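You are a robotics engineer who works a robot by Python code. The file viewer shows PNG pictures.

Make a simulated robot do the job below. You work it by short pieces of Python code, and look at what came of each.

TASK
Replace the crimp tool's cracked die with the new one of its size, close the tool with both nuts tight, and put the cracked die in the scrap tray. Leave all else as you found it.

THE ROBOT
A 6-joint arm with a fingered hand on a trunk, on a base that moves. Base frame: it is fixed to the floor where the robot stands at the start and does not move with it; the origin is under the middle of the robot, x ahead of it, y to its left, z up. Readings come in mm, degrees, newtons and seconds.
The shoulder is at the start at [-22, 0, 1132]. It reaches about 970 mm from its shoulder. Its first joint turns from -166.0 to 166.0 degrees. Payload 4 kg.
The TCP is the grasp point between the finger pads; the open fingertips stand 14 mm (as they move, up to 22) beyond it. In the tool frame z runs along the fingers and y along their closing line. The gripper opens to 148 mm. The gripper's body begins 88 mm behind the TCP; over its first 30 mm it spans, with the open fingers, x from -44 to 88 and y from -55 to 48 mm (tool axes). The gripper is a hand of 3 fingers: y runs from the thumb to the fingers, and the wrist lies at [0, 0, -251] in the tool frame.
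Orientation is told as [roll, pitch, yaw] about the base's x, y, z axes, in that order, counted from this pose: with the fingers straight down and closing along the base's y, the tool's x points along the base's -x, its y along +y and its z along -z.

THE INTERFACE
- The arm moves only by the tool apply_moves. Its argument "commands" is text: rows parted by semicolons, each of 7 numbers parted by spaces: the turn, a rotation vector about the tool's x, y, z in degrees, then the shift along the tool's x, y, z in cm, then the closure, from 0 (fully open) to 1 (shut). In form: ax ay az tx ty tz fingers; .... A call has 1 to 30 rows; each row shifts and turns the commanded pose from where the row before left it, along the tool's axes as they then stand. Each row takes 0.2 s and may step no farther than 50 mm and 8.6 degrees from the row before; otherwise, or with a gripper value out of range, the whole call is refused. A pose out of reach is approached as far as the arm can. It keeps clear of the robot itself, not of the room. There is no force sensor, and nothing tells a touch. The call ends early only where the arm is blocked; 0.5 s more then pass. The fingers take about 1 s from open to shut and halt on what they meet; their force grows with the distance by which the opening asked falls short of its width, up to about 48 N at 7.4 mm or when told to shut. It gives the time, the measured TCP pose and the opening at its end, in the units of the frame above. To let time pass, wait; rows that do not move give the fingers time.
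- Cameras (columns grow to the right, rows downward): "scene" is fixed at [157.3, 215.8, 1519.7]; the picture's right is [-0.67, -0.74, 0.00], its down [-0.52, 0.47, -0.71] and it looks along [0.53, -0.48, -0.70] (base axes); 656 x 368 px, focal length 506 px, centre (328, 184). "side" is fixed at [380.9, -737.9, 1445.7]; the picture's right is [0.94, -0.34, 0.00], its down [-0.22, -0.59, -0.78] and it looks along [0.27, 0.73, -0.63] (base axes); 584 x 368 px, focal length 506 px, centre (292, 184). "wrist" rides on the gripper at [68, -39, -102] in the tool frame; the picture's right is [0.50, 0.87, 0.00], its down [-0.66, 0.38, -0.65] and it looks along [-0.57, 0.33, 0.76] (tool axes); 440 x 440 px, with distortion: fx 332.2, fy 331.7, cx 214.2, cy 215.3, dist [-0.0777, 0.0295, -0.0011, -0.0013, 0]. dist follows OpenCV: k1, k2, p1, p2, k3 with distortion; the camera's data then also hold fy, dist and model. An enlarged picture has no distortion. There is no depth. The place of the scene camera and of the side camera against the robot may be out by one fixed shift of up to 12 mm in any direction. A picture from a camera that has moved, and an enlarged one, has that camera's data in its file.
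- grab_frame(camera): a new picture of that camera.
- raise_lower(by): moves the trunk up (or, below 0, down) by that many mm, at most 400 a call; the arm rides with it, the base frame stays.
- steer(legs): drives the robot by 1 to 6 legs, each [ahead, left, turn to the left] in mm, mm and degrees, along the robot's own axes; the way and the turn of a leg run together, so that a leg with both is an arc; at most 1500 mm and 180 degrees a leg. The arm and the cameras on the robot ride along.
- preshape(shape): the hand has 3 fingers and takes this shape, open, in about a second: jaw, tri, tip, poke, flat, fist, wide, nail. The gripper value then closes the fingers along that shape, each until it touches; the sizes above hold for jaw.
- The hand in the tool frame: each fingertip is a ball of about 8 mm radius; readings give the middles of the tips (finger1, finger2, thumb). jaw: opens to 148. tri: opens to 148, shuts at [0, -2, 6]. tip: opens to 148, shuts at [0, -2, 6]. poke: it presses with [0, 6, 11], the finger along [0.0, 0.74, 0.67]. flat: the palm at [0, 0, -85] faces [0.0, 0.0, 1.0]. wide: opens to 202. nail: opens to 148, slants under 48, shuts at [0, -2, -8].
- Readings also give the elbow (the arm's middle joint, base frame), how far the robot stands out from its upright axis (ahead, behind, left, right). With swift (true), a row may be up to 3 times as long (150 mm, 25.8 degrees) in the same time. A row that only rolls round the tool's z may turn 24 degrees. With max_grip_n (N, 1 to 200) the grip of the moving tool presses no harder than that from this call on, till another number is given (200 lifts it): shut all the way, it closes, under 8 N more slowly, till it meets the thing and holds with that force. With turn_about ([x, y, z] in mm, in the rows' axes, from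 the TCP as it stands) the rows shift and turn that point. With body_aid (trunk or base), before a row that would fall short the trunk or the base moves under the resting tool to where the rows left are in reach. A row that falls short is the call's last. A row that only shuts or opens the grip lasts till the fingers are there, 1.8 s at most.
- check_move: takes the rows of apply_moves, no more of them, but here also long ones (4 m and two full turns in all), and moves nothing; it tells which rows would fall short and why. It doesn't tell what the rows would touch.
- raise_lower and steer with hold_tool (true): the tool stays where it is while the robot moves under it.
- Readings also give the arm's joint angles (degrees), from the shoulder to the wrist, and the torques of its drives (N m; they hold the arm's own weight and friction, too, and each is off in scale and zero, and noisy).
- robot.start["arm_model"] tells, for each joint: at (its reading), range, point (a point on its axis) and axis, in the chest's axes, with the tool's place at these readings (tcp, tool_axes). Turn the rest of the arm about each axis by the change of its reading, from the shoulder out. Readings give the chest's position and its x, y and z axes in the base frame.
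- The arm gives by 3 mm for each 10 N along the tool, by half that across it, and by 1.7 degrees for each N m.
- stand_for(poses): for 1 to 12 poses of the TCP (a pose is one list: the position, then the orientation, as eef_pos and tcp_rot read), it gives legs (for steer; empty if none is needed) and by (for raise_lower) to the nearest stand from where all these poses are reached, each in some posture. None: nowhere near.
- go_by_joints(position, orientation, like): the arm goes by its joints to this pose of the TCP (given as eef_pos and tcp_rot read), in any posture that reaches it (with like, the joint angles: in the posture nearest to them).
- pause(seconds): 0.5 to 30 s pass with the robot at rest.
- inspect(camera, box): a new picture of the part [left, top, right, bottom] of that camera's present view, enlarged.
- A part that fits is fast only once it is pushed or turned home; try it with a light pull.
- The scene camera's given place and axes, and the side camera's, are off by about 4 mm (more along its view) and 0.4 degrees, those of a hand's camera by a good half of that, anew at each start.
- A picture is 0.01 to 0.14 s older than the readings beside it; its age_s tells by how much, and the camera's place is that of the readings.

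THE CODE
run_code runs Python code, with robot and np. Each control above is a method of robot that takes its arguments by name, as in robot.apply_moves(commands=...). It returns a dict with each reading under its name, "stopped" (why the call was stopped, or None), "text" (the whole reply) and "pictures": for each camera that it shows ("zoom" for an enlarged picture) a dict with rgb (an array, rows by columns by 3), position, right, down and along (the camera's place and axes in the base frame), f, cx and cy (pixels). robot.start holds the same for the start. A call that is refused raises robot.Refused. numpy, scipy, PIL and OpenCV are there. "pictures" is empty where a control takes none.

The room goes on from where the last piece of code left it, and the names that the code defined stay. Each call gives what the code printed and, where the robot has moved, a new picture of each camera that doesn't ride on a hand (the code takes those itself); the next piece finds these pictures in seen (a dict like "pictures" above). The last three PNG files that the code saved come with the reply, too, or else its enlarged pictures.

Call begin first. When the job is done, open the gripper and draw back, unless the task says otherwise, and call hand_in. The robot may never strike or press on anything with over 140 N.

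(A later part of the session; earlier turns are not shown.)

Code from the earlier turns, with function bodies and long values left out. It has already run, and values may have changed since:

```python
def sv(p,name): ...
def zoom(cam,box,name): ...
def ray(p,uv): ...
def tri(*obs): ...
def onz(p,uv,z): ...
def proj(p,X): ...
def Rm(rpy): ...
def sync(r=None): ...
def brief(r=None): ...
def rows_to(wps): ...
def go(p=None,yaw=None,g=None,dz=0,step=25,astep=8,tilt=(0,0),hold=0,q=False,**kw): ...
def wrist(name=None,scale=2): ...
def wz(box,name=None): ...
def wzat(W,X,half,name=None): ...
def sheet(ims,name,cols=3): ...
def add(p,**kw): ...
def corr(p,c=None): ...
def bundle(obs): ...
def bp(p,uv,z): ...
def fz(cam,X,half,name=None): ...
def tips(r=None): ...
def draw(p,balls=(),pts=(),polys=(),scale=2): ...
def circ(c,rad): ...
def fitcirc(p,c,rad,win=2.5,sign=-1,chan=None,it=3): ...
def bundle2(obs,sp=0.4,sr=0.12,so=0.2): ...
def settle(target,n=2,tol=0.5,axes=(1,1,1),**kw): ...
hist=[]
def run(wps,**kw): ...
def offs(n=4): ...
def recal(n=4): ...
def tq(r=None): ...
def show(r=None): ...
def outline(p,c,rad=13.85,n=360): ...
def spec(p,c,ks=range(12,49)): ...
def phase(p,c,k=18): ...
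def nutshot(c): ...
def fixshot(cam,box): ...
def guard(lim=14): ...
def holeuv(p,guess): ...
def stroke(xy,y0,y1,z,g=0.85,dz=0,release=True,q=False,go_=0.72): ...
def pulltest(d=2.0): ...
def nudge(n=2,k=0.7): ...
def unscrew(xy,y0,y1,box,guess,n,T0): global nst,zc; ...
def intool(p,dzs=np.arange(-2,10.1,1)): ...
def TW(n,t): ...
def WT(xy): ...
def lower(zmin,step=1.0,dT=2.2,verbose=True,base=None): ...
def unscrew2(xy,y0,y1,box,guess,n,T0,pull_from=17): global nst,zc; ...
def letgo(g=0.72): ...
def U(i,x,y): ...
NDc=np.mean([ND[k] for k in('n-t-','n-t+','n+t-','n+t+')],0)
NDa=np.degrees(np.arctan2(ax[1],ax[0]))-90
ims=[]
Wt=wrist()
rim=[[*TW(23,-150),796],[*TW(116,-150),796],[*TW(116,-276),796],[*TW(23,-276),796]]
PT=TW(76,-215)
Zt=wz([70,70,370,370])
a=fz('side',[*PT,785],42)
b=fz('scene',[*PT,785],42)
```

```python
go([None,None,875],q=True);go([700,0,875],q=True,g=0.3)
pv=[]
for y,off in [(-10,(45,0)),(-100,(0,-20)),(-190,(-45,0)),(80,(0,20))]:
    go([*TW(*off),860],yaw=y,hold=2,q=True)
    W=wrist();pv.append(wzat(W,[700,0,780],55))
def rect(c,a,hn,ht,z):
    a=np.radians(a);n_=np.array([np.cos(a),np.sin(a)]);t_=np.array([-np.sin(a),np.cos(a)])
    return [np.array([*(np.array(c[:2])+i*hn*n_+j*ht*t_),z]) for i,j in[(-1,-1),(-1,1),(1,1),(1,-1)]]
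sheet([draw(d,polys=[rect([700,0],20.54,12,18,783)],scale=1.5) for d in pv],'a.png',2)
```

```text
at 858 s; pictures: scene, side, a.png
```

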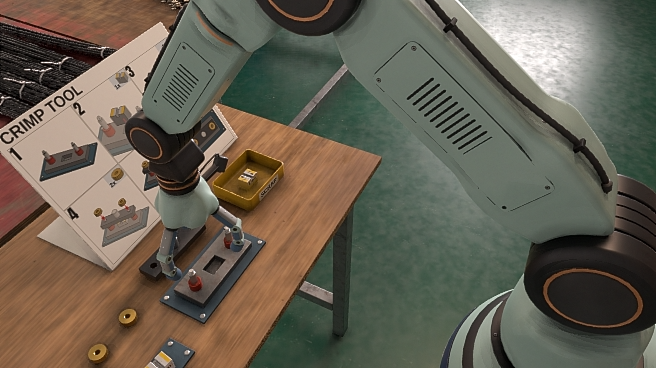

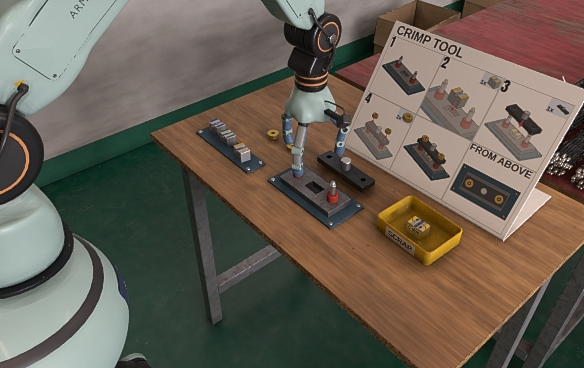

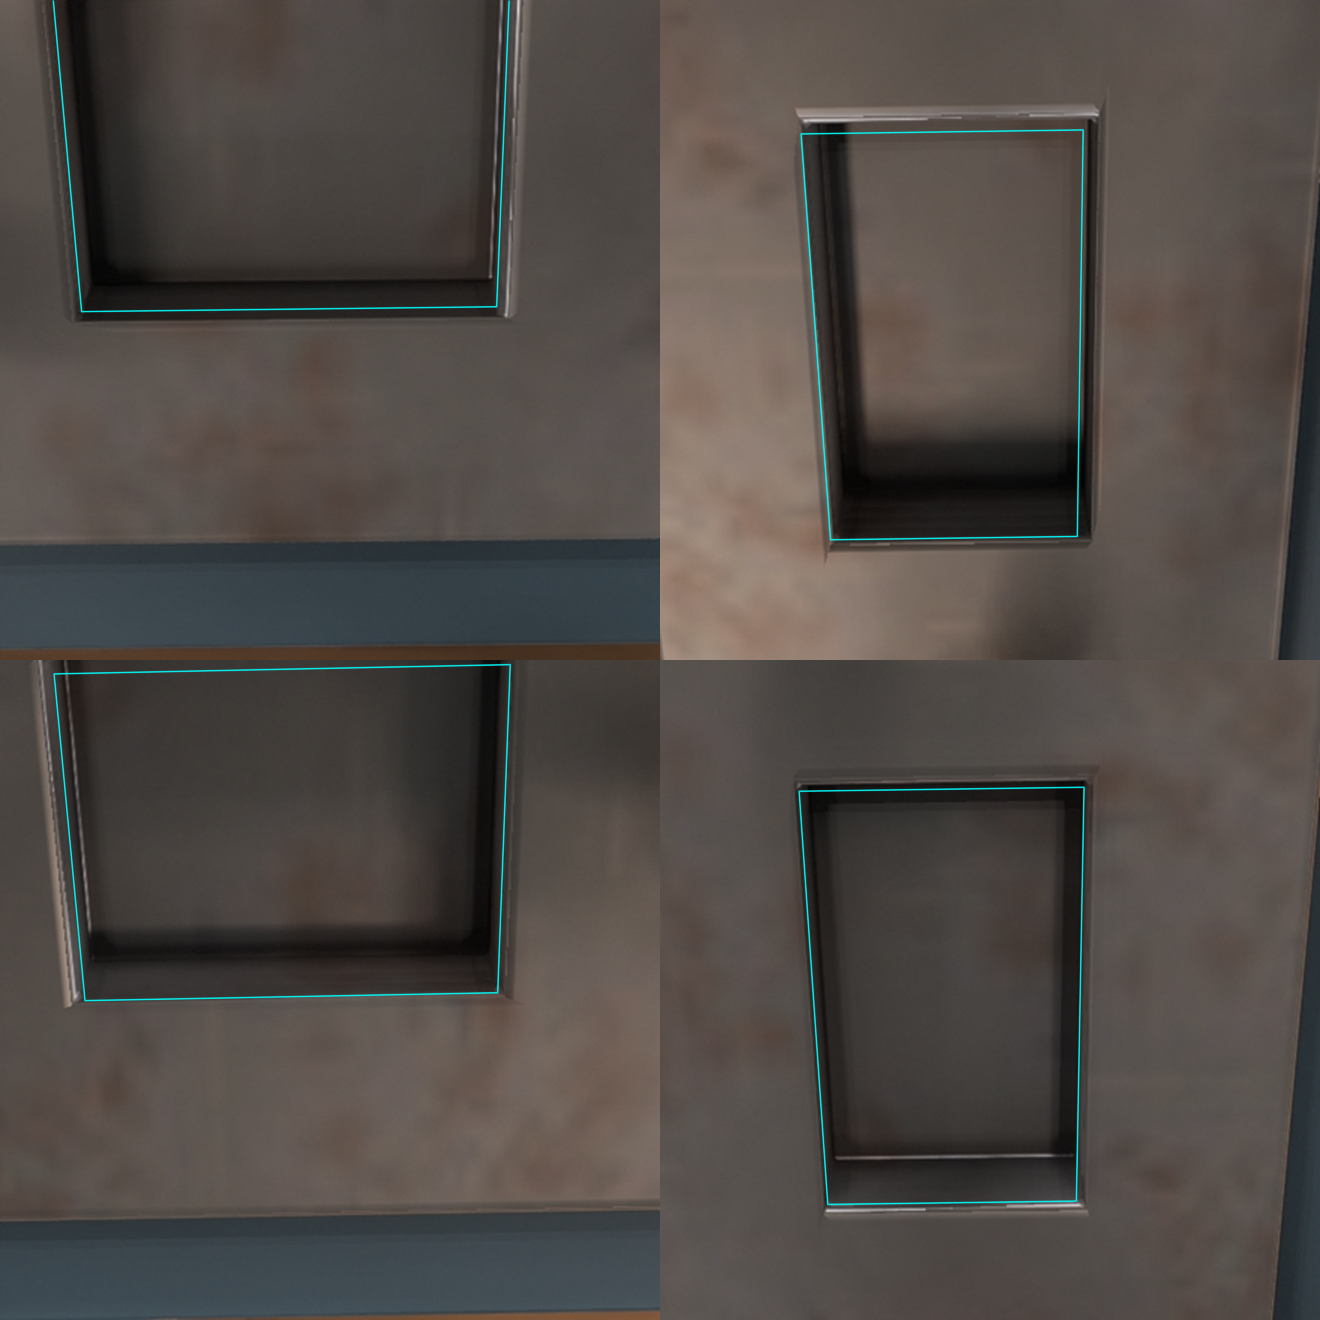

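```python
go([None,None,875],q=True)
na=np.radians(NDa);GN=NDc[:2]+4.5*np.array([np.cos(na),np.sin(na)]);YN=NDa-90
go([*GN,875],yaw=YN,g=0.66,q=True,hold=2);hist.clear()
go([*GN,850],q=True,hold=1);go([*GN,830],q=True,hold=1,step=8);go([*GN,815],q=True,hold=1,step=5);recal(3)
go([*GN,800],yaw=YN,q=True,step=4);go([*GN,789],q=True,step=3,hold=1);show()
i0=wz([110,110,310,310]);ims=[draw(i0,polys=[rect(NDc,NDa,12,18,NDc[2])],scale=1)]
for g in(0.76,0.80,0.83,0.87):
    go(g=g,hold=4,q=True);show();ims.append(wz([110,110,310,310]))
sheet(ims,'b.png')
a=fz('side',[*GN,795],28);sv(a,'a.png')
```

```text
recal [ 0.079  1.361 -1.6  ] [-0.119  0.077 -0.114]
cmd [596.9 171.1 789. ] -78.0 | [597.1, 171.7, 788.3] [-0.1, -0.1, -78.1] w 50.0 [[28.2, 15.5, 5.6], [-28.7, 16.9, 6.4], [-0.1, -32.7, 6.5]] T2,4,6,7 [-20.54, -4.97, 0.06, 0.11]
cmd [596.9 171.1 789. ] -78.0 | [597.0, 171.6, 788.3] [-0.1, -0.1, -78.1] w 36.0 [[22.3, 12.6, 5.7], [-22.9, 12.5, 5.9], [0.2, -26.0, 6.3]] T2,4,6,7 [-21.04, -4.81, 0.0, 0.12]
cmd [596.9 171.1 789. ] -78.0 | [597.0, 171.7, 788.4] [-0.1, -0.1, -78.1] w 30.0 [[15.9, 8.3, 3.7], [-18.8, 10.0, 4.8], [0.2, -22.2, 4.5]] T2,4,6,7 [-20.54, -4.35, 0.12, 0.16]
cmd [596.9 171.1 789. ] -78.0 | [597.1, 171.8, 788.3] [-0.1, -0.1, -78.1] w 28.4 [[10.7, 6.7, 2.1], [-15.5, 9.4, 4.0], [0.9, -20.2, 4.6]] T2,4,6,7 [-20.65, -4.38, 0.16, 0.16]
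cmd [596.9 171.1 789. ] -78.0 | [597.0, 171.8, 788.7] [-0.1, -0.2, -78.1] w 27.6 [[5.5, 4.5, 0.4], [-15.7, 9.3, 3.9], [-0.5, -18.4, 3.7]] T2,4,6,7 [-19.96, -3.96, 0.1, 0.17]
at 875 s; pictures: scene, side, b.png, a.png
```

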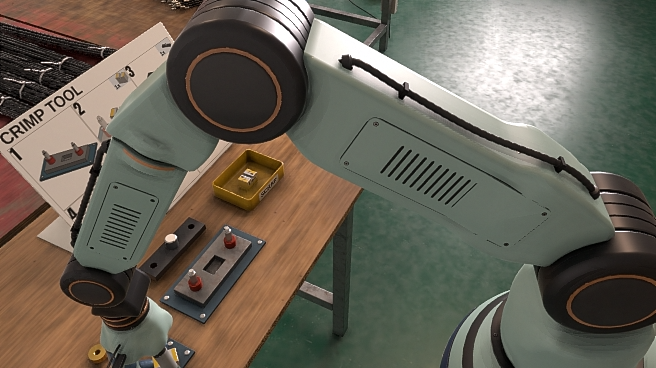

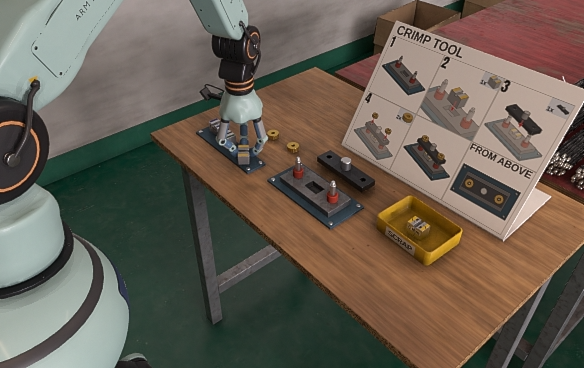

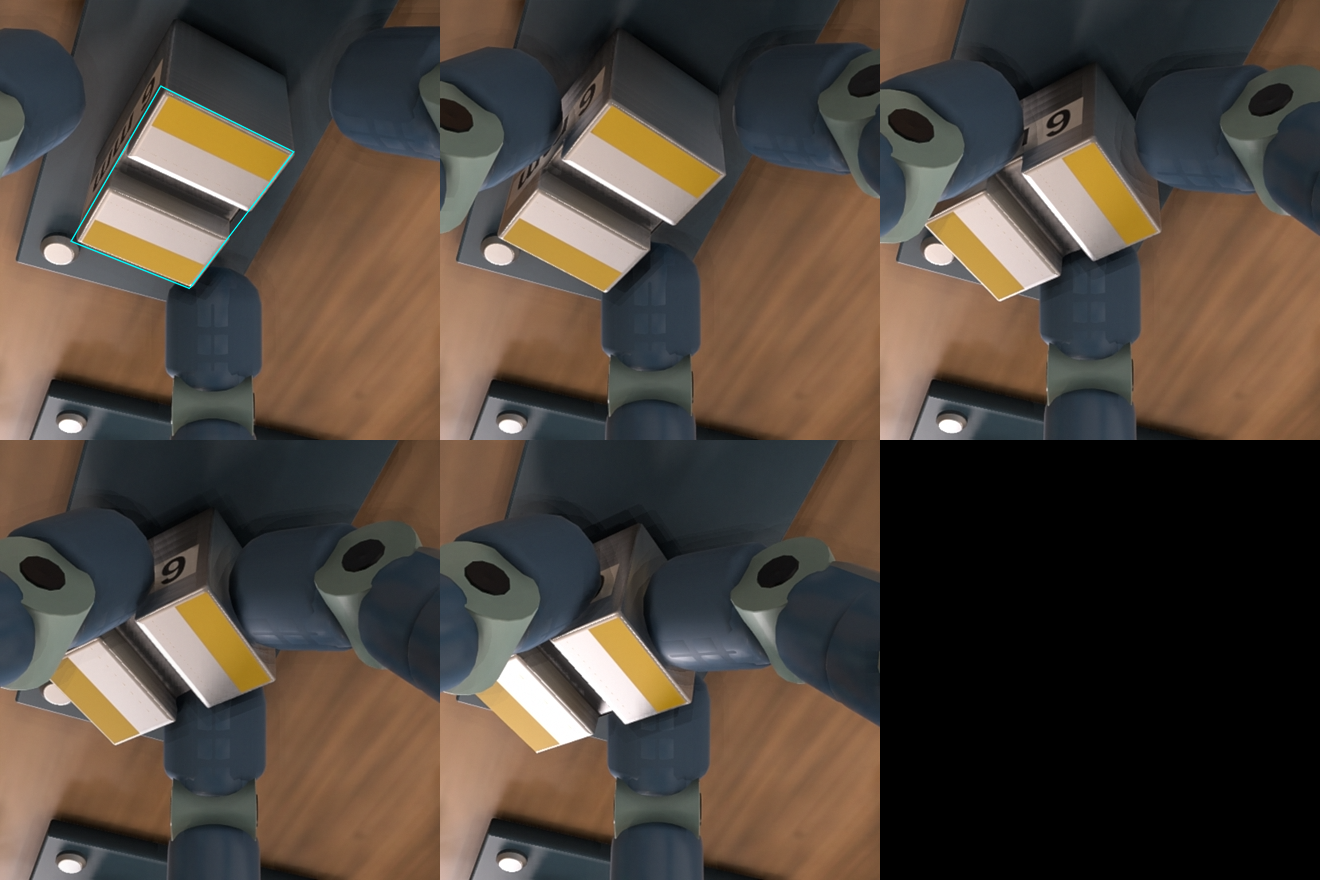

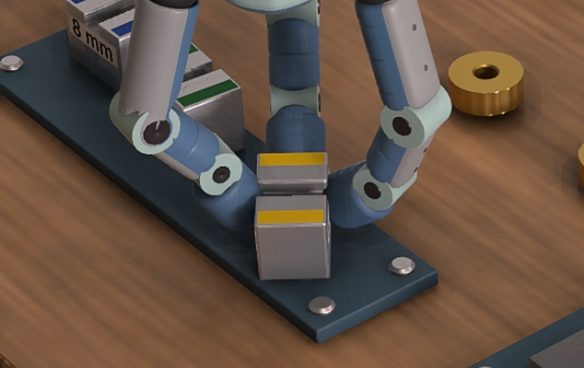

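```python
go(g=0.8,hold=3,q=True);go(g=0.72,hold=3,q=True);letgo(0.62);show()
Z1=wz([70,70,370,370])
go(dz=12,step=3,q=True);go([None,None,835],step=8,q=True,hold=1)
W=wrist();Z2=wzat(W,NDc,70)
sheet([draw(Z1,scale=1.5),draw(Z2,scale=1.5)],'b.png',2)
a=fz('side',[*GN,785],24);b=fz('scene',[*GN,785],24);sheet([a,b],'a.png',2)
```

```text
cmd [596.9 171.1 789. ] -78.0 | [597.0, 171.6, 788.3] [-0.1, -0.1, -78.1] w 56.9 [[31.0, 18.4, 5.8], [-31.1, 18.1, 6.0], [-0.8, -35.9, 5.8]] T2,4,6,7 [-20.71, -4.63, -0.01, 0.2]
at 881 s; pictures: scene, side, b.png, a.png
```

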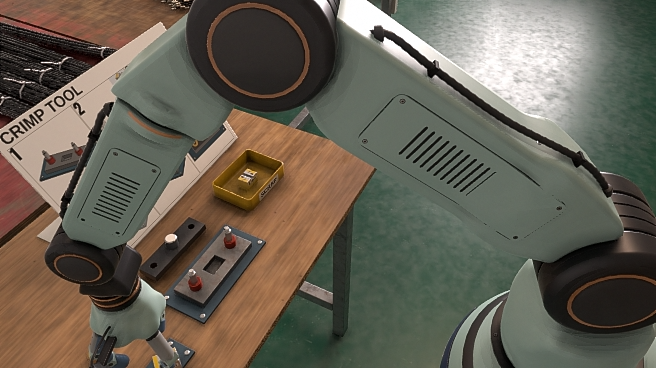

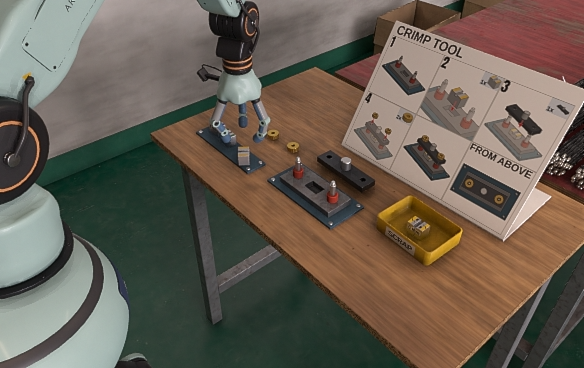

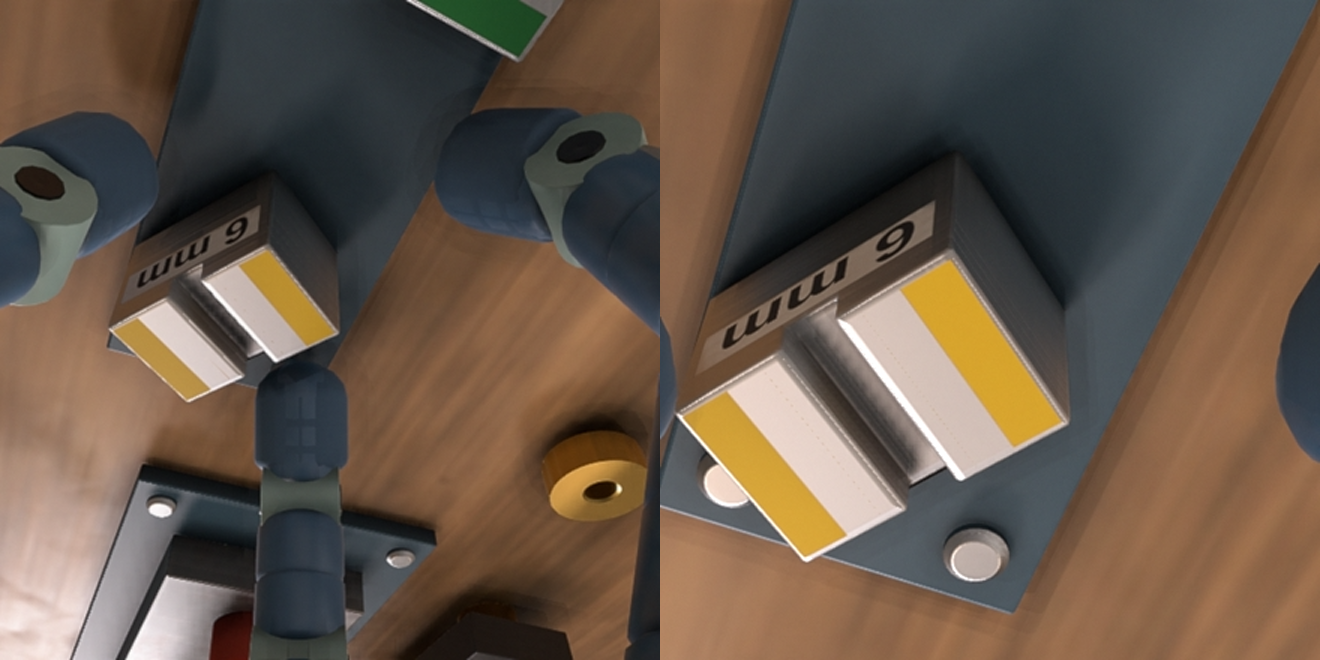

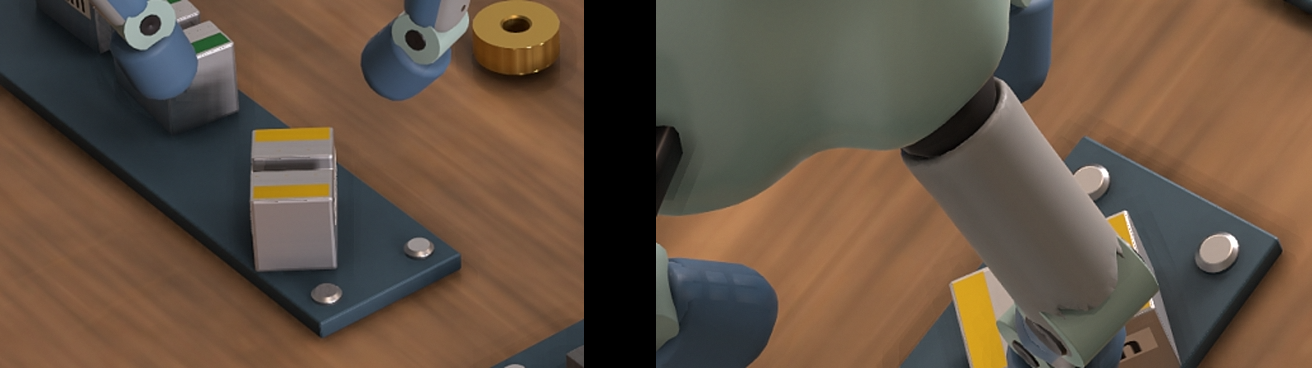

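```python
def diepose(p,uvs,z,scale=1.5,off=(0,0)):
    # corners in the order n-t-, n-t+, n+t+, n+t-
    X=np.array([bp(p,((u-off[0]+.5)/scale-.5,(v-off[1]+.5)/scale-.5),z) for u,v in uvs])
    ax=X[1]+X[2]-X[0]-X[3];an=X[2]+X[3]-X[0]-X[1]
    a=(1.5*(np.degrees(np.arctan2(ax[1],ax[0]))-90)+np.degrees(np.arctan2(an[1],an[0])))/2.5
    print('size',np.linalg.norm(ax)/2,np.linalg.norm(an)/2)
    return X.mean(0),a
NDc,NDa=diepose(Z2,[(677,412),(950,249),(1070,423),(807,562)],794.4,off=(660,0));print(NDc,WT(NDc),NDa)
na=np.radians(NDa);GN=NDc[:2]+11*np.array([np.cos(na),np.sin(na)]);YN=NDa-90
go([*GN,830],yaw=YN,g=0.6,q=True,hold=2)
go([*GN,812],q=True,step=6,hold=1);nudge(2);go([*GN,800],q=True,step=4);go([*GN,790],q=True,step=3,hold=1);show()
i0=wz([110,110,310,310]);ims=[draw(i0,polys=[rect(NDc,NDa,12,18,NDc[2])],scale=1)]
for g in(0.70,0.74):
    go(g=g,hold=4,q=True,max_grip_n=6);show();ims.append(wz([110,110,310,310]))
sheet(ims,'b.png')
```

```text
size 35.07874845821019 23.328173896845204
[592.295 156.856 794.4  ] [-45.823 184.673] -16.447948334950723
cmd [602.8 153.7 790. ] -106.4 | [604.1, 154.2, 791.8] [-0.3, 0.0, -106.6] w 60.1 [[32.2, 17.4, 6.0], [-33.2, 18.7, 6.4], [0.0, -38.7, 5.6]] T2,4,6,7 [-20.84, -4.61, 0.02, 0.15]
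cmd [602.8 153.7 790. ] -106.4 | [604.1, 154.2, 792.1] [-0.3, 0.0, -106.6] w 44.0 [[25.9, 14.9, 5.7], [-25.5, 15.0, 6.7], [-0.2, -29.5, 6.0]] T2,4,6,7 [-20.43, -4.63, 0.0, 0.18]
cmd [602.8 153.7 790. ] -106.4 | [604.1, 154.2, 792.0] [-0.3, 0.0, -106.6] w 38.1 [[24.3, 14.2, 5.6], [-23.9, 14.4, 6.3], [-0.1, -27.1, 5.6]] T2,4,6,7 [-20.88, -4.69, 0.06, 0.21]
at 889 s; pictures: scene, side, b.png
```

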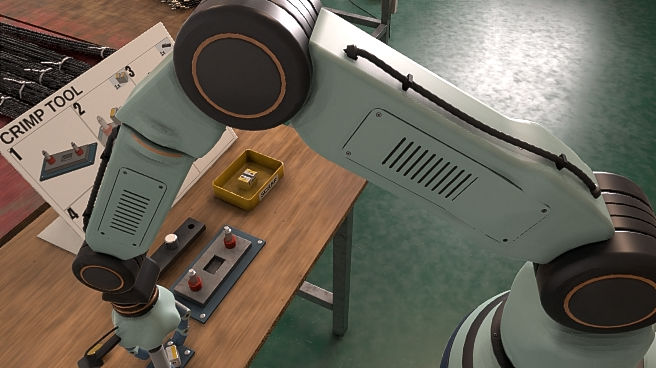

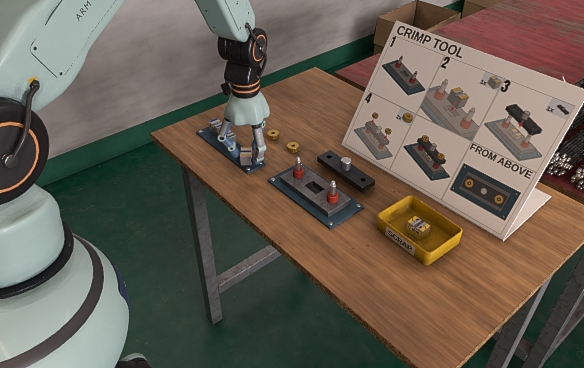

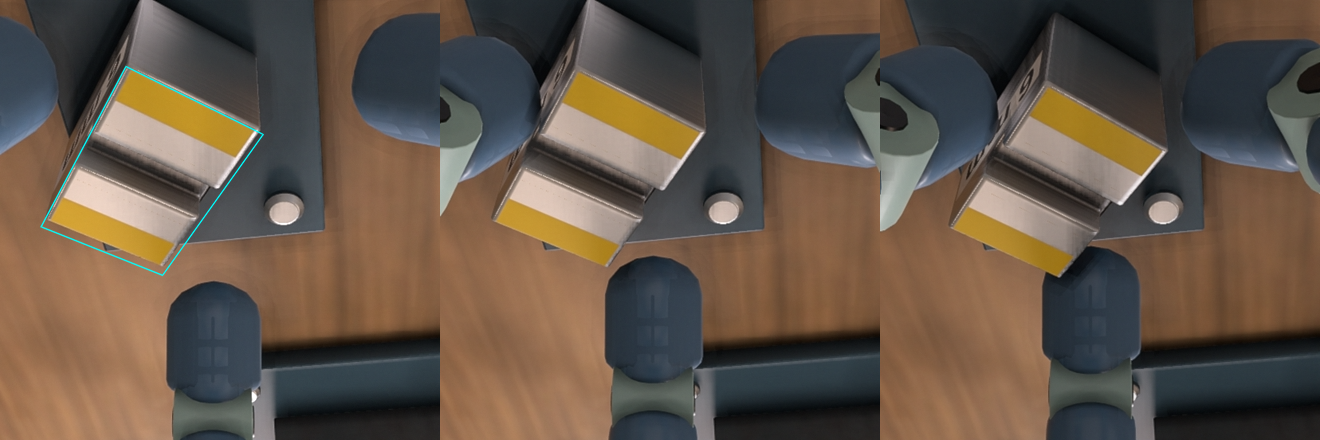

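```python
def inhand(p,uvs,z,scale=1,off=(0,0)):
    c,a=diepose(p,uvs,z,scale,off);d=(c-p['tcp'])@Rm(p['rot']);print('die in tool',d,'turn',a-90-p['rot'][2]);return c,a
inhand(ims[2],[(949,227),(1045,84),(1168,150),(1062,278)],794.4,off=(880,0))
go(dz=-1.5,q=True,hold=1)
ims=[]
for g in(0.765,0.79,0.82):
    go(g=g,hold=5,q=True,max_grip_n=8);show();ims.append(wz([110,110,310,310]))
sheet(ims,'b.png')
```

```text
size 34.19969940218342 23.03153161817919
die in tool [-0.12  -7.083 -2.363] turn -2.6883397480842177
cmd [602.8 153.7 788.5] -106.4 | [604.3, 154.2, 789.1] [-0.3, 0.0, -106.6] w 30.4 [[17.6, 10.2, 5.1], [-19.2, 10.8, 4.8], [-0.5, -22.4, 5.2]] T2,4,6,7 [-20.73, -4.49, 0.03, 0.12]
cmd [602.8 153.7 788.5] -106.4 | [604.3, 154.1, 789.1] [-0.3, 0.0, -106.6] w 30.4 [[17.6, 10.2, 5.1], [-19.7, 11.8, 6.4], [0.0, -23.7, 5.8]] T2,4,6,7 [-20.95, -4.46, 0.08, 0.07]
cmd [602.8 153.7 788.5] -106.4 | [604.4, 154.2, 788.9] [-0.3, 0.0, -106.6] w 28.4 [[13.9, 8.8, 3.5], [-16.3, 10.4, 4.8], [-0.2, -22.3, 5.1]] T2,4,6,7 [-20.29, -4.15, 0.13, 0.14]
at 895 s; pictures: scene, side, b.png
```

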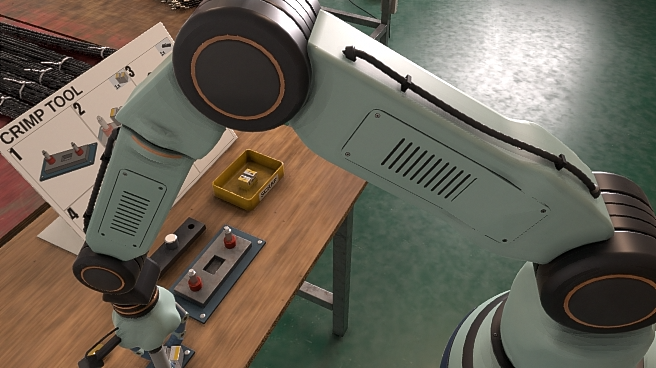

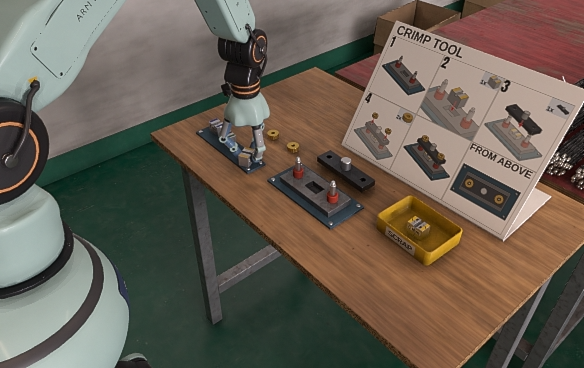

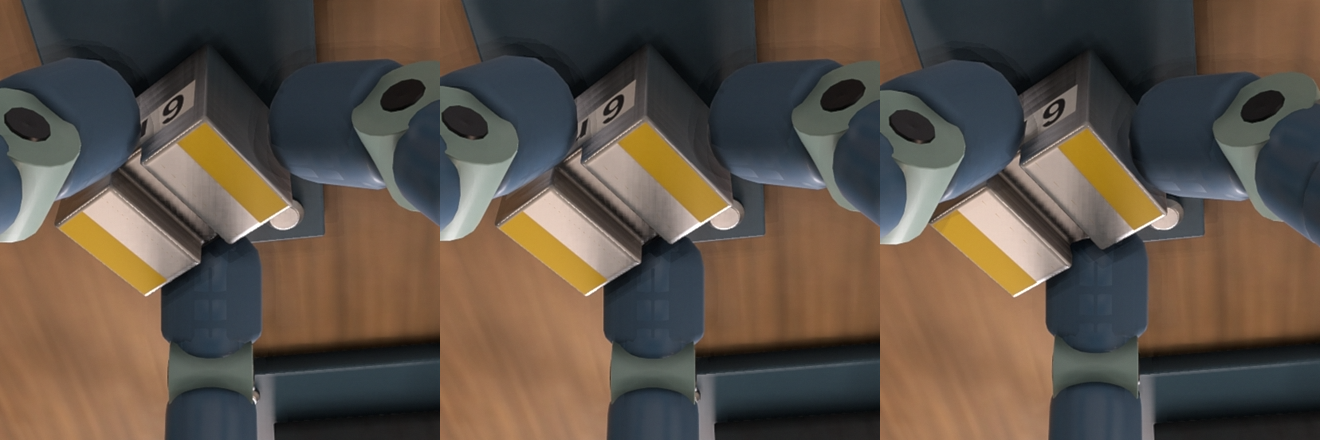

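```python
go(g=0.72,hold=3,q=True,max_grip_n=200);letgo(0.62);show()
go(dz=12,step=3,q=True);go([None,None,835],step=8,q=True,hold=1)
W=wrist();Z2=wzat(W,NDc,70)
sheet([draw(Z2,scale=2)],'b.png',1)
a=fz('side',[*GN,785],24);sv(a,'a.png')
```

```text
cmd [602.8 153.7 788.5] -106.4 | [604.3, 154.2, 789.0] [-0.3, 0.0, -106.6] w 57.0 [[31.4, 18.1, 4.9], [-30.5, 17.8, 5.9], [-0.2, -35.9, 5.7]] T2,4,6,7 [-20.86, -4.29, 0.04, 0.19]
at 900 s; pictures: scene, side, b.png, a.png
```

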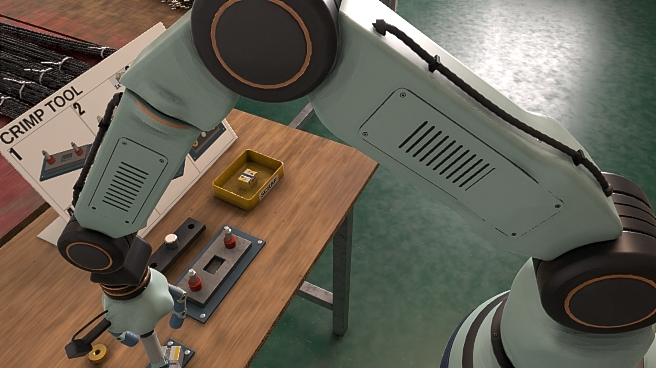

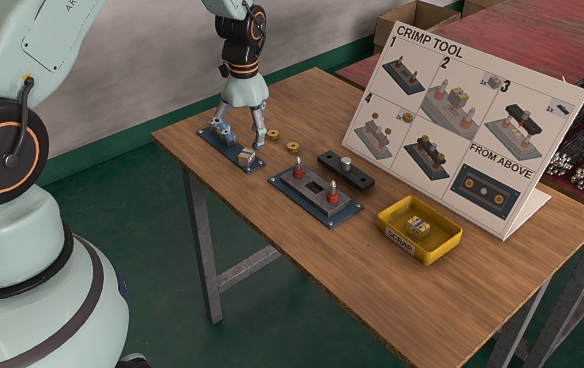

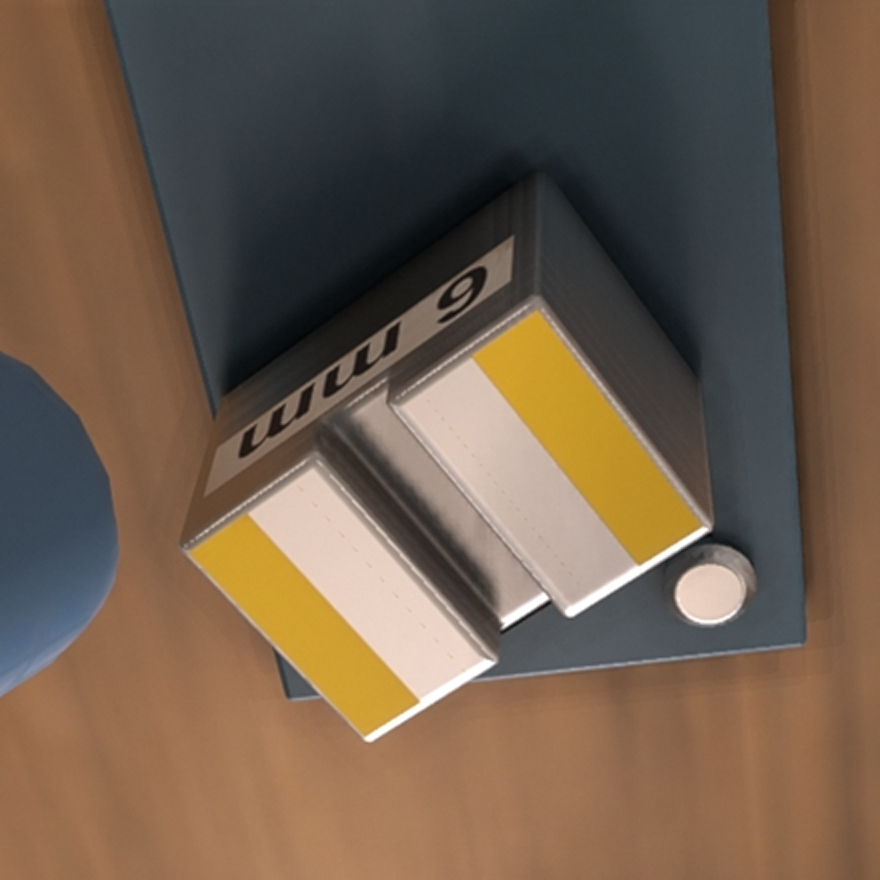

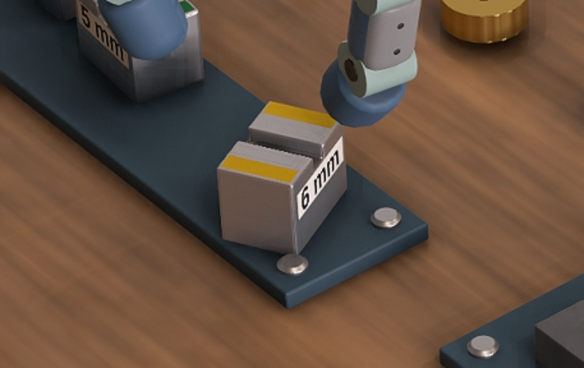

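```python
NDc,NDa=diepose(Z2,[(181,547),(538,294),(715,528),(368,743)],794.4,scale=2);print(NDc,WT(NDc),NDa)
na=np.radians(NDa);GN=NDc[:2]-11*np.array([np.cos(na),np.sin(na)]);YN=NDa-90
go([*GN,830],yaw=YN,g=0.61,q=True,hold=2)
go([*GN,815],q=True,step=6,hold=1);go([*GN,812],q=True,hold=1);nudge(3,1);go([*GN,800],q=True,step=4);go([*GN,789.5],q=True,step=3,hold=1);show()
i0=wz([120,120,340,340]);ims=[draw(i0,polys=[rect(NDc,NDa,12,18,NDc[2])],scale=1)]
for g in(0.68,0.72,0.76):
    go(g=g,hold=4,q=True);show();ims.append(wz([120,120,340,340]))
sheet(ims,'b.png',2)
a=fz('side',[*NDc[:2],795],28);sv(a,'a.png')
```

```text
size 35.347423647751896 23.401649665709087
[597.551 150.154 794.4  ] [-43.253 176.554] -40.83595187657727
cmd [589.2 157.3 789.5] -130.8 | [590.7, 156.8, 790.8] [-0.3, 0.0, -130.8] w 58.0 [[32.5, 19.2, 4.9], [-31.6, 17.9, 5.8], [-0.2, -35.9, 5.7]] T2,4,6,7 [-19.89, -4.51, -0.05, 0.13]
cmd [589.2 157.3 789.5] -130.8 | [590.7, 156.8, 790.8] [-0.3, 0.0, -130.8] w 47.1 [[28.9, 16.6, 6.5], [-27.9, 16.9, 6.3], [0.0, -32.2, 5.4]] T2,4,6,7 [-20.11, -4.08, 0.0, 0.15]
cmd [589.2 157.3 789.5] -130.8 | [590.8, 156.7, 790.8] [-0.3, 0.0, -130.8] w 41.2 [[25.6, 15.0, 5.7], [-25.2, 15.3, 6.1], [0.1, -28.9, 6.2]] T2,4,6,7 [-20.01, -4.28, 0.09, 0.17]
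cmd [589.2 157.3 789.5] -130.8 | [590.7, 156.8, 790.8] [-0.3, 0.0, -130.8] w 36.7 [[23.8, 14.7, 6.4], [-24.2, 15.5, 6.8], [-0.2, -25.9, 6.2]] T2,4,6,7 [-19.88, -4.32, 0.13, 0.11]
at 910 s; pictures: scene, side, b.png, a.png
```

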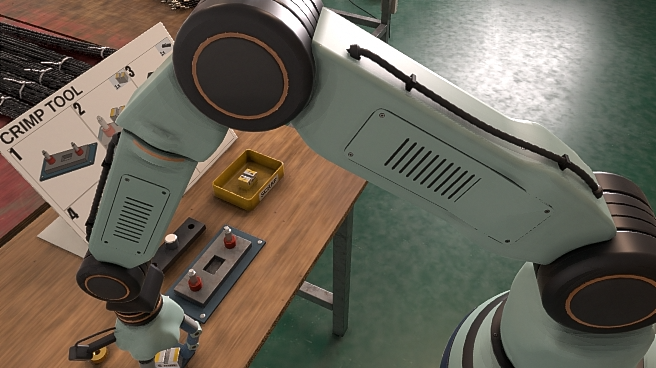

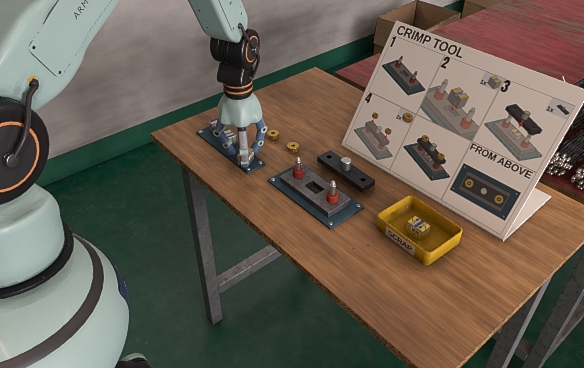

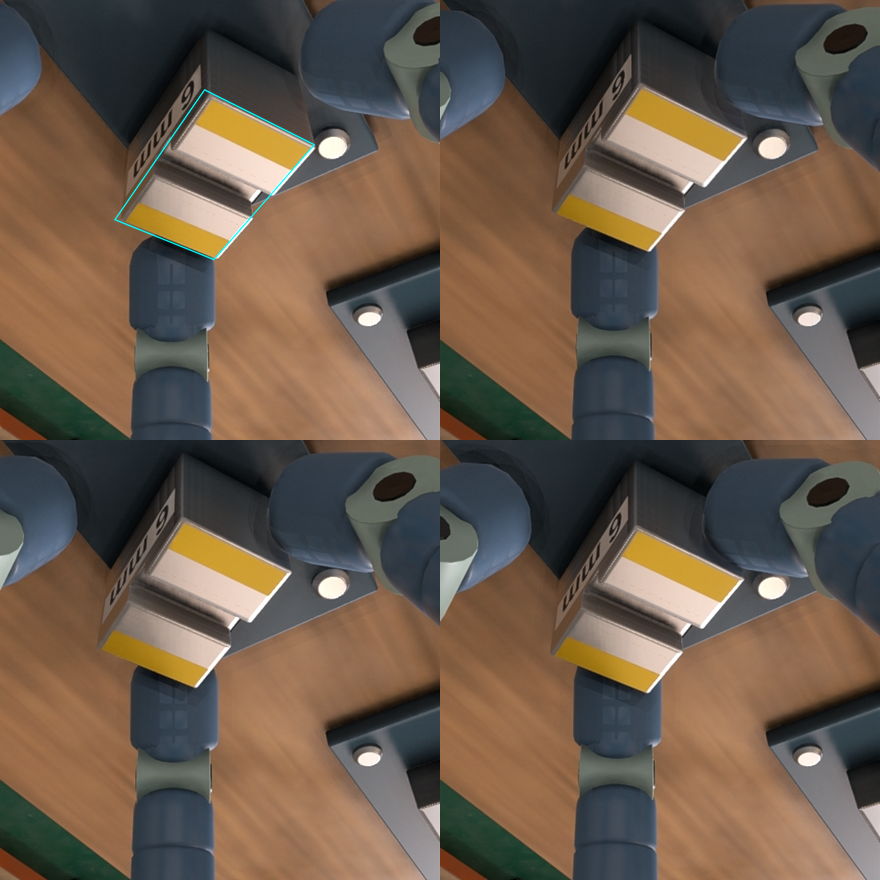

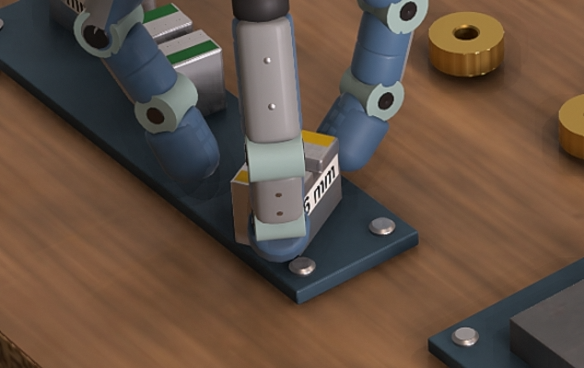

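```python
ims=[]
for g in(0.80,0.84):
    go(g=g,hold=4,q=True);show();ims.append(wz([120,120,340,340]))
for i in range(2):
    go(dz=3,q=True,step=1.5,hold=1);show();ims.append(wz([120,120,340,340]))
sheet(ims,'b.png',2)
a=fz('side',[*NDc[:2],795],28);b=fz('scene',[*NDc[:2],795],28);sheet([a,b],'a.png',2)
```

```text
cmd [589.2 157.3 789.5] -130.8 | [590.6, 156.8, 790.8] [-0.3, 0.0, -130.8] w 29.1 [[23.7, 12.4, 7.6], [-24.4, 12.8, 8.3], [-0.1, -22.4, 5.7]] T2,4,6,7 [-20.68, -4.55, 0.14, 0.11]
cmd [589.2 157.3 789.5] -130.8 | [590.5, 156.9, 791.1] [-0.3, 0.1, -130.8] w 26.0 [[23.1, 4.1, 4.7], [-23.0, 3.6, 4.7], [0.2, -9.7, 1.0]] T2,4,6,7 [-19.54, -3.81, 0.08, 0.1]
cmd [589.2 157.3 792.5] -130.8 | [588.6, 155.8, 793.1] [-0.3, 0.0, -130.8] w 25.5 [[22.6, 12.4, 8.4], [-23.4, 13.6, 8.4], [-0.1, -20.2, 5.6]] T2,4,6,7 [-21.57, -4.18, 0.03, 0.15]
cmd [589.2 157.3 795.5] -130.8 | [589.3, 156.7, 796.0] [-0.3, 0.0, -130.8] w 25.5 [[22.1, 9.8, 6.7], [-23.1, 11.0, 6.5], [-0.1, -20.2, 5.6]] T2,4,6,7 [-20.99, -5.26, 0.09, 0.19]
at 916 s; pictures: scene, side, b.png, a.png
```

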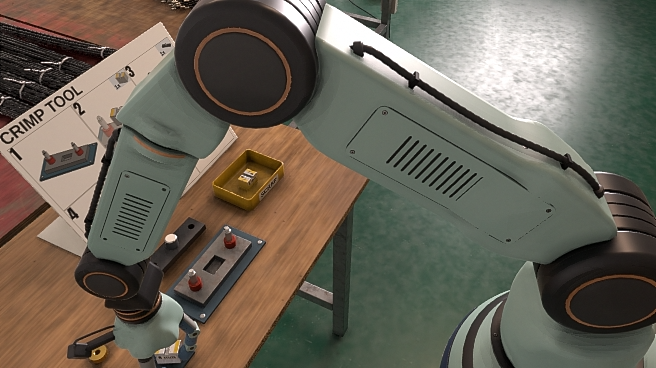

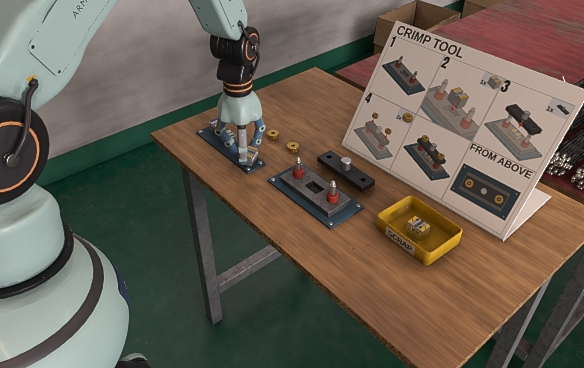

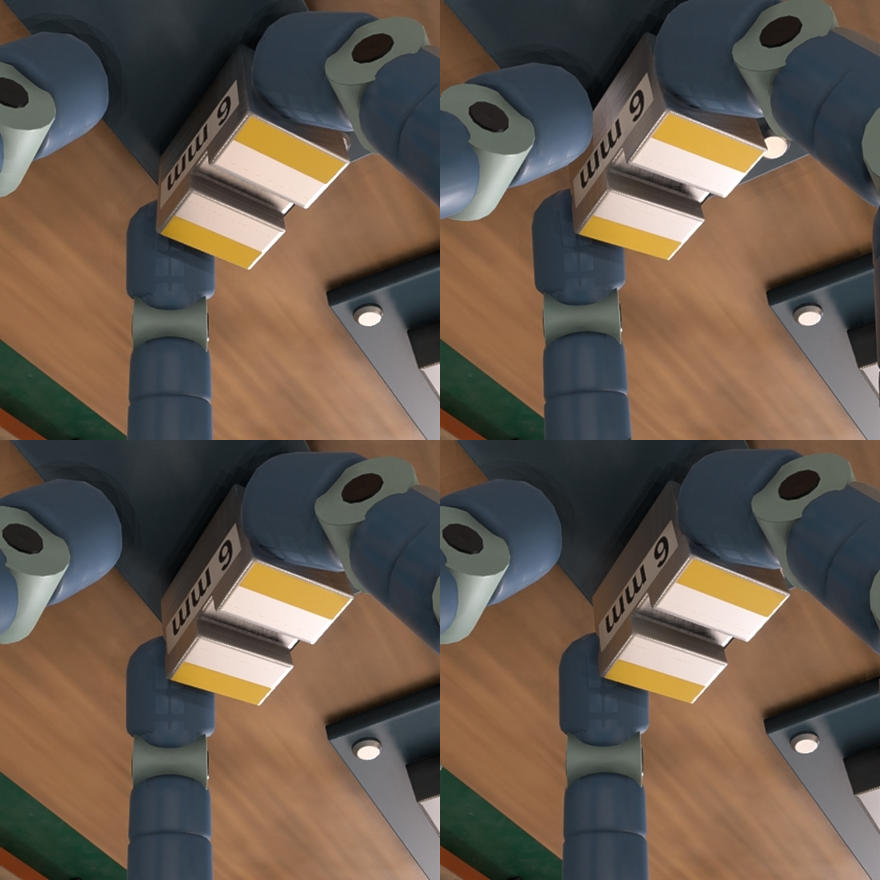

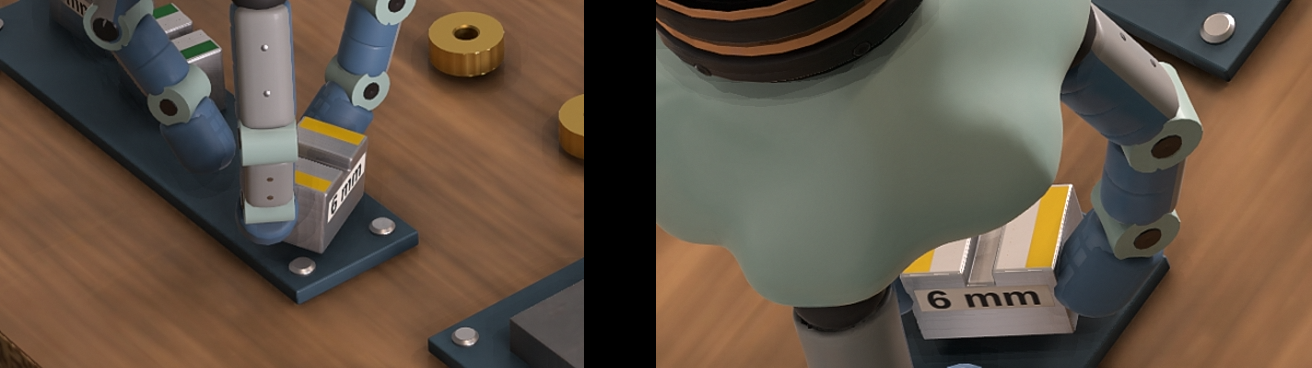

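```python
go(dz=-6,q=True,step=1.5,hold=1);show();ims=[wz([120,120,340,340])]
for g in(0.79,0.75,0.71):
    go(g=g,hold=4,q=True);show();ims.append(wz([120,120,340,340]))
letgo(0.62);ims.append(wz([120,120,340,340]))
sheet(ims,'b.png',3)
a=fz('side',[*NDc[:2],795],28);sv(a,'a.png')
```

```text
cmd [589.2 157.3 789.5] -130.8 | [589.7, 155.9, 790.2] [-0.2, 0.1, -130.8] w 25.4 [[22.1, 9.8, 6.7], [-21.8, 10.1, 7.2], [-0.1, -20.2, 5.6]] T2,4,6,7 [-19.53, -4.31, 0.15, 0.21]
cmd [589.2 157.3 789.5] -130.8 | [589.7, 155.8, 789.7] [-0.2, 0.1, -130.8] w 32.1 [[22.0, 13.5, 6.5], [-23.3, 12.0, 5.7], [0.2, -25.0, 5.9]] T2,4,6,7 [-19.95, -4.69, 0.01, 0.09]
cmd [589.2 157.3 789.5] -130.8 | [590.7, 156.7, 790.5] [-0.3, 0.0, -130.8] w 37.7 [[22.1, 15.1, 6.2], [-22.9, 14.3, 5.9], [-0.2, -26.6, 6.6]] T2,4,6,7 [-20.49, -5.35, 0.09, 0.13]
cmd [589.2 157.3 789.5] -130.8 | [590.6, 156.8, 790.3] [-0.3, 0.0, -130.8] w 43.1 [[22.6, 14.7, 5.1], [-23.2, 15.1, 5.2], [-0.5, -29.7, 6.4]] T2,4,6,7 [-20.93, -4.88, 0.08, 0.12]
at 927 s; pictures: scene, side, b.png, a.png
```

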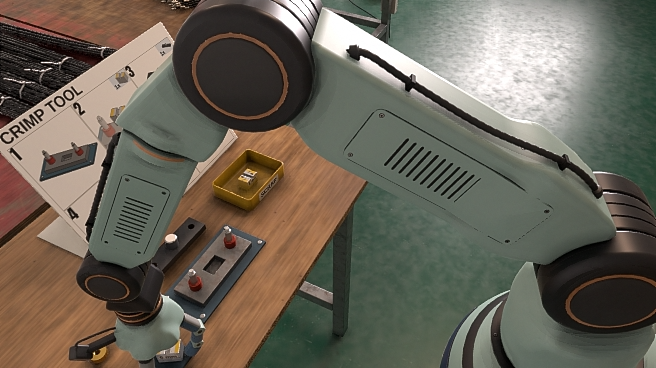

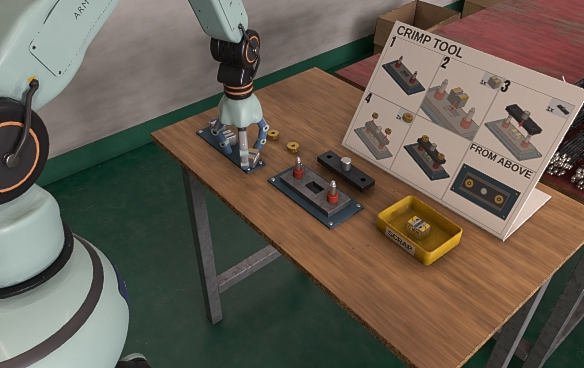

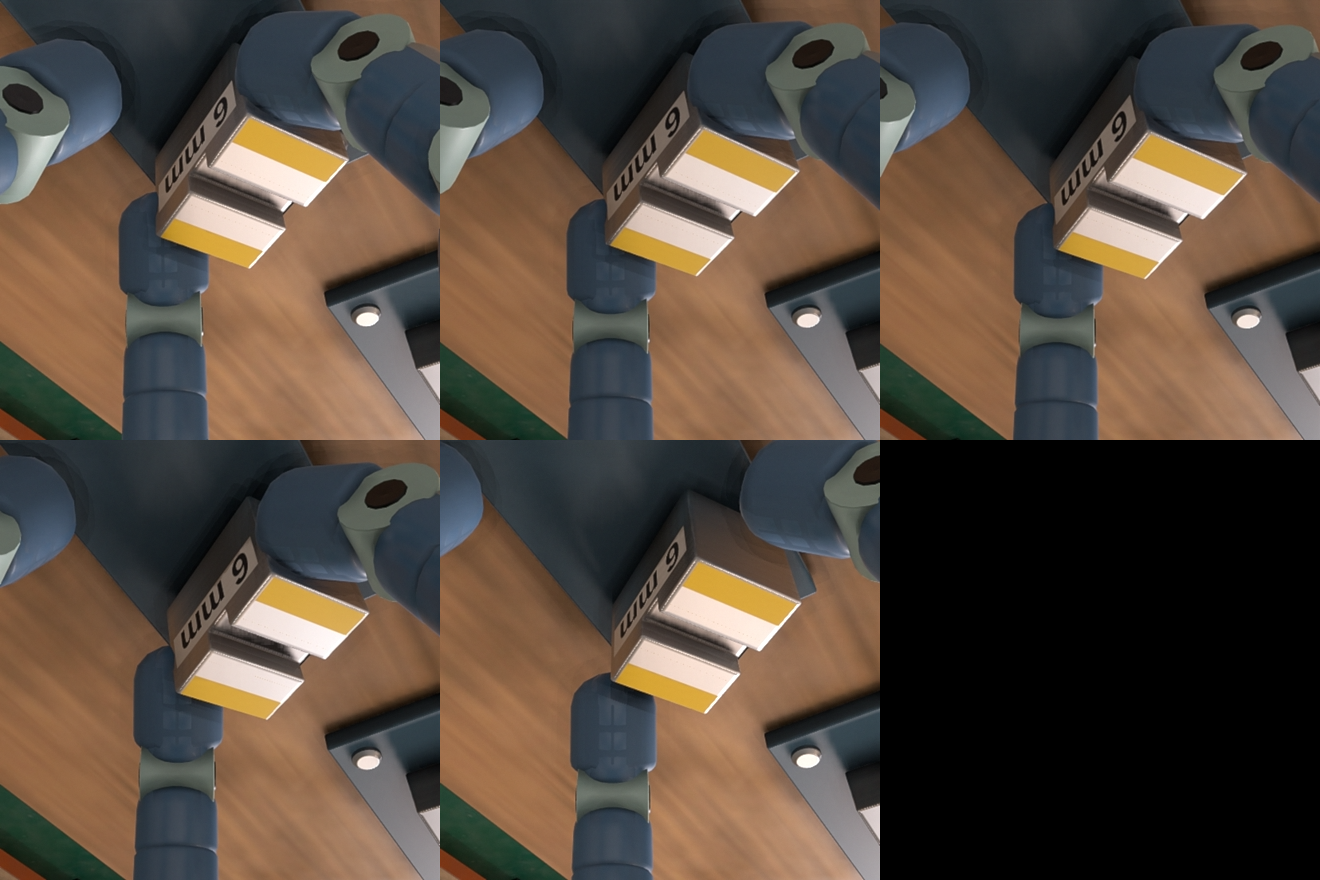

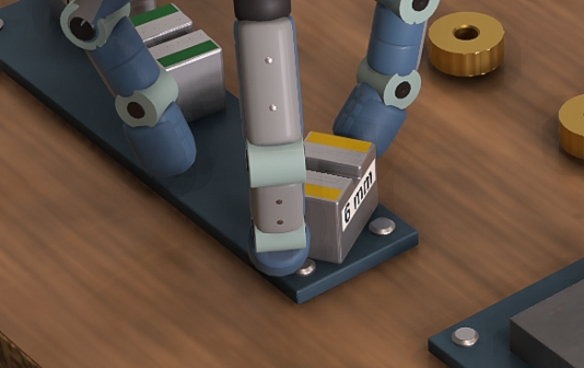

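```python
go(dz=12,step=3,q=True);go([None,None,835],step=8,q=True,hold=1)
go([603,140,835],q=True,hold=1)
W=wrist();Z2=wzat(W,[603,143,785],65)
sheet([draw(Z2,scale=2)],'b.png',1)
go([600,150,850],yaw=-100,q=True,hold=1);W=wrist();Z3=wzat(W,[603,143,785],65);sheet([draw(Z3,scale=2)],'c.png',1)
a=fz('side',[603,143,780],20);sv(a,'a.png')
```

```text
at 932 s; pictures: scene, side, b.png, c.png, a.png
```

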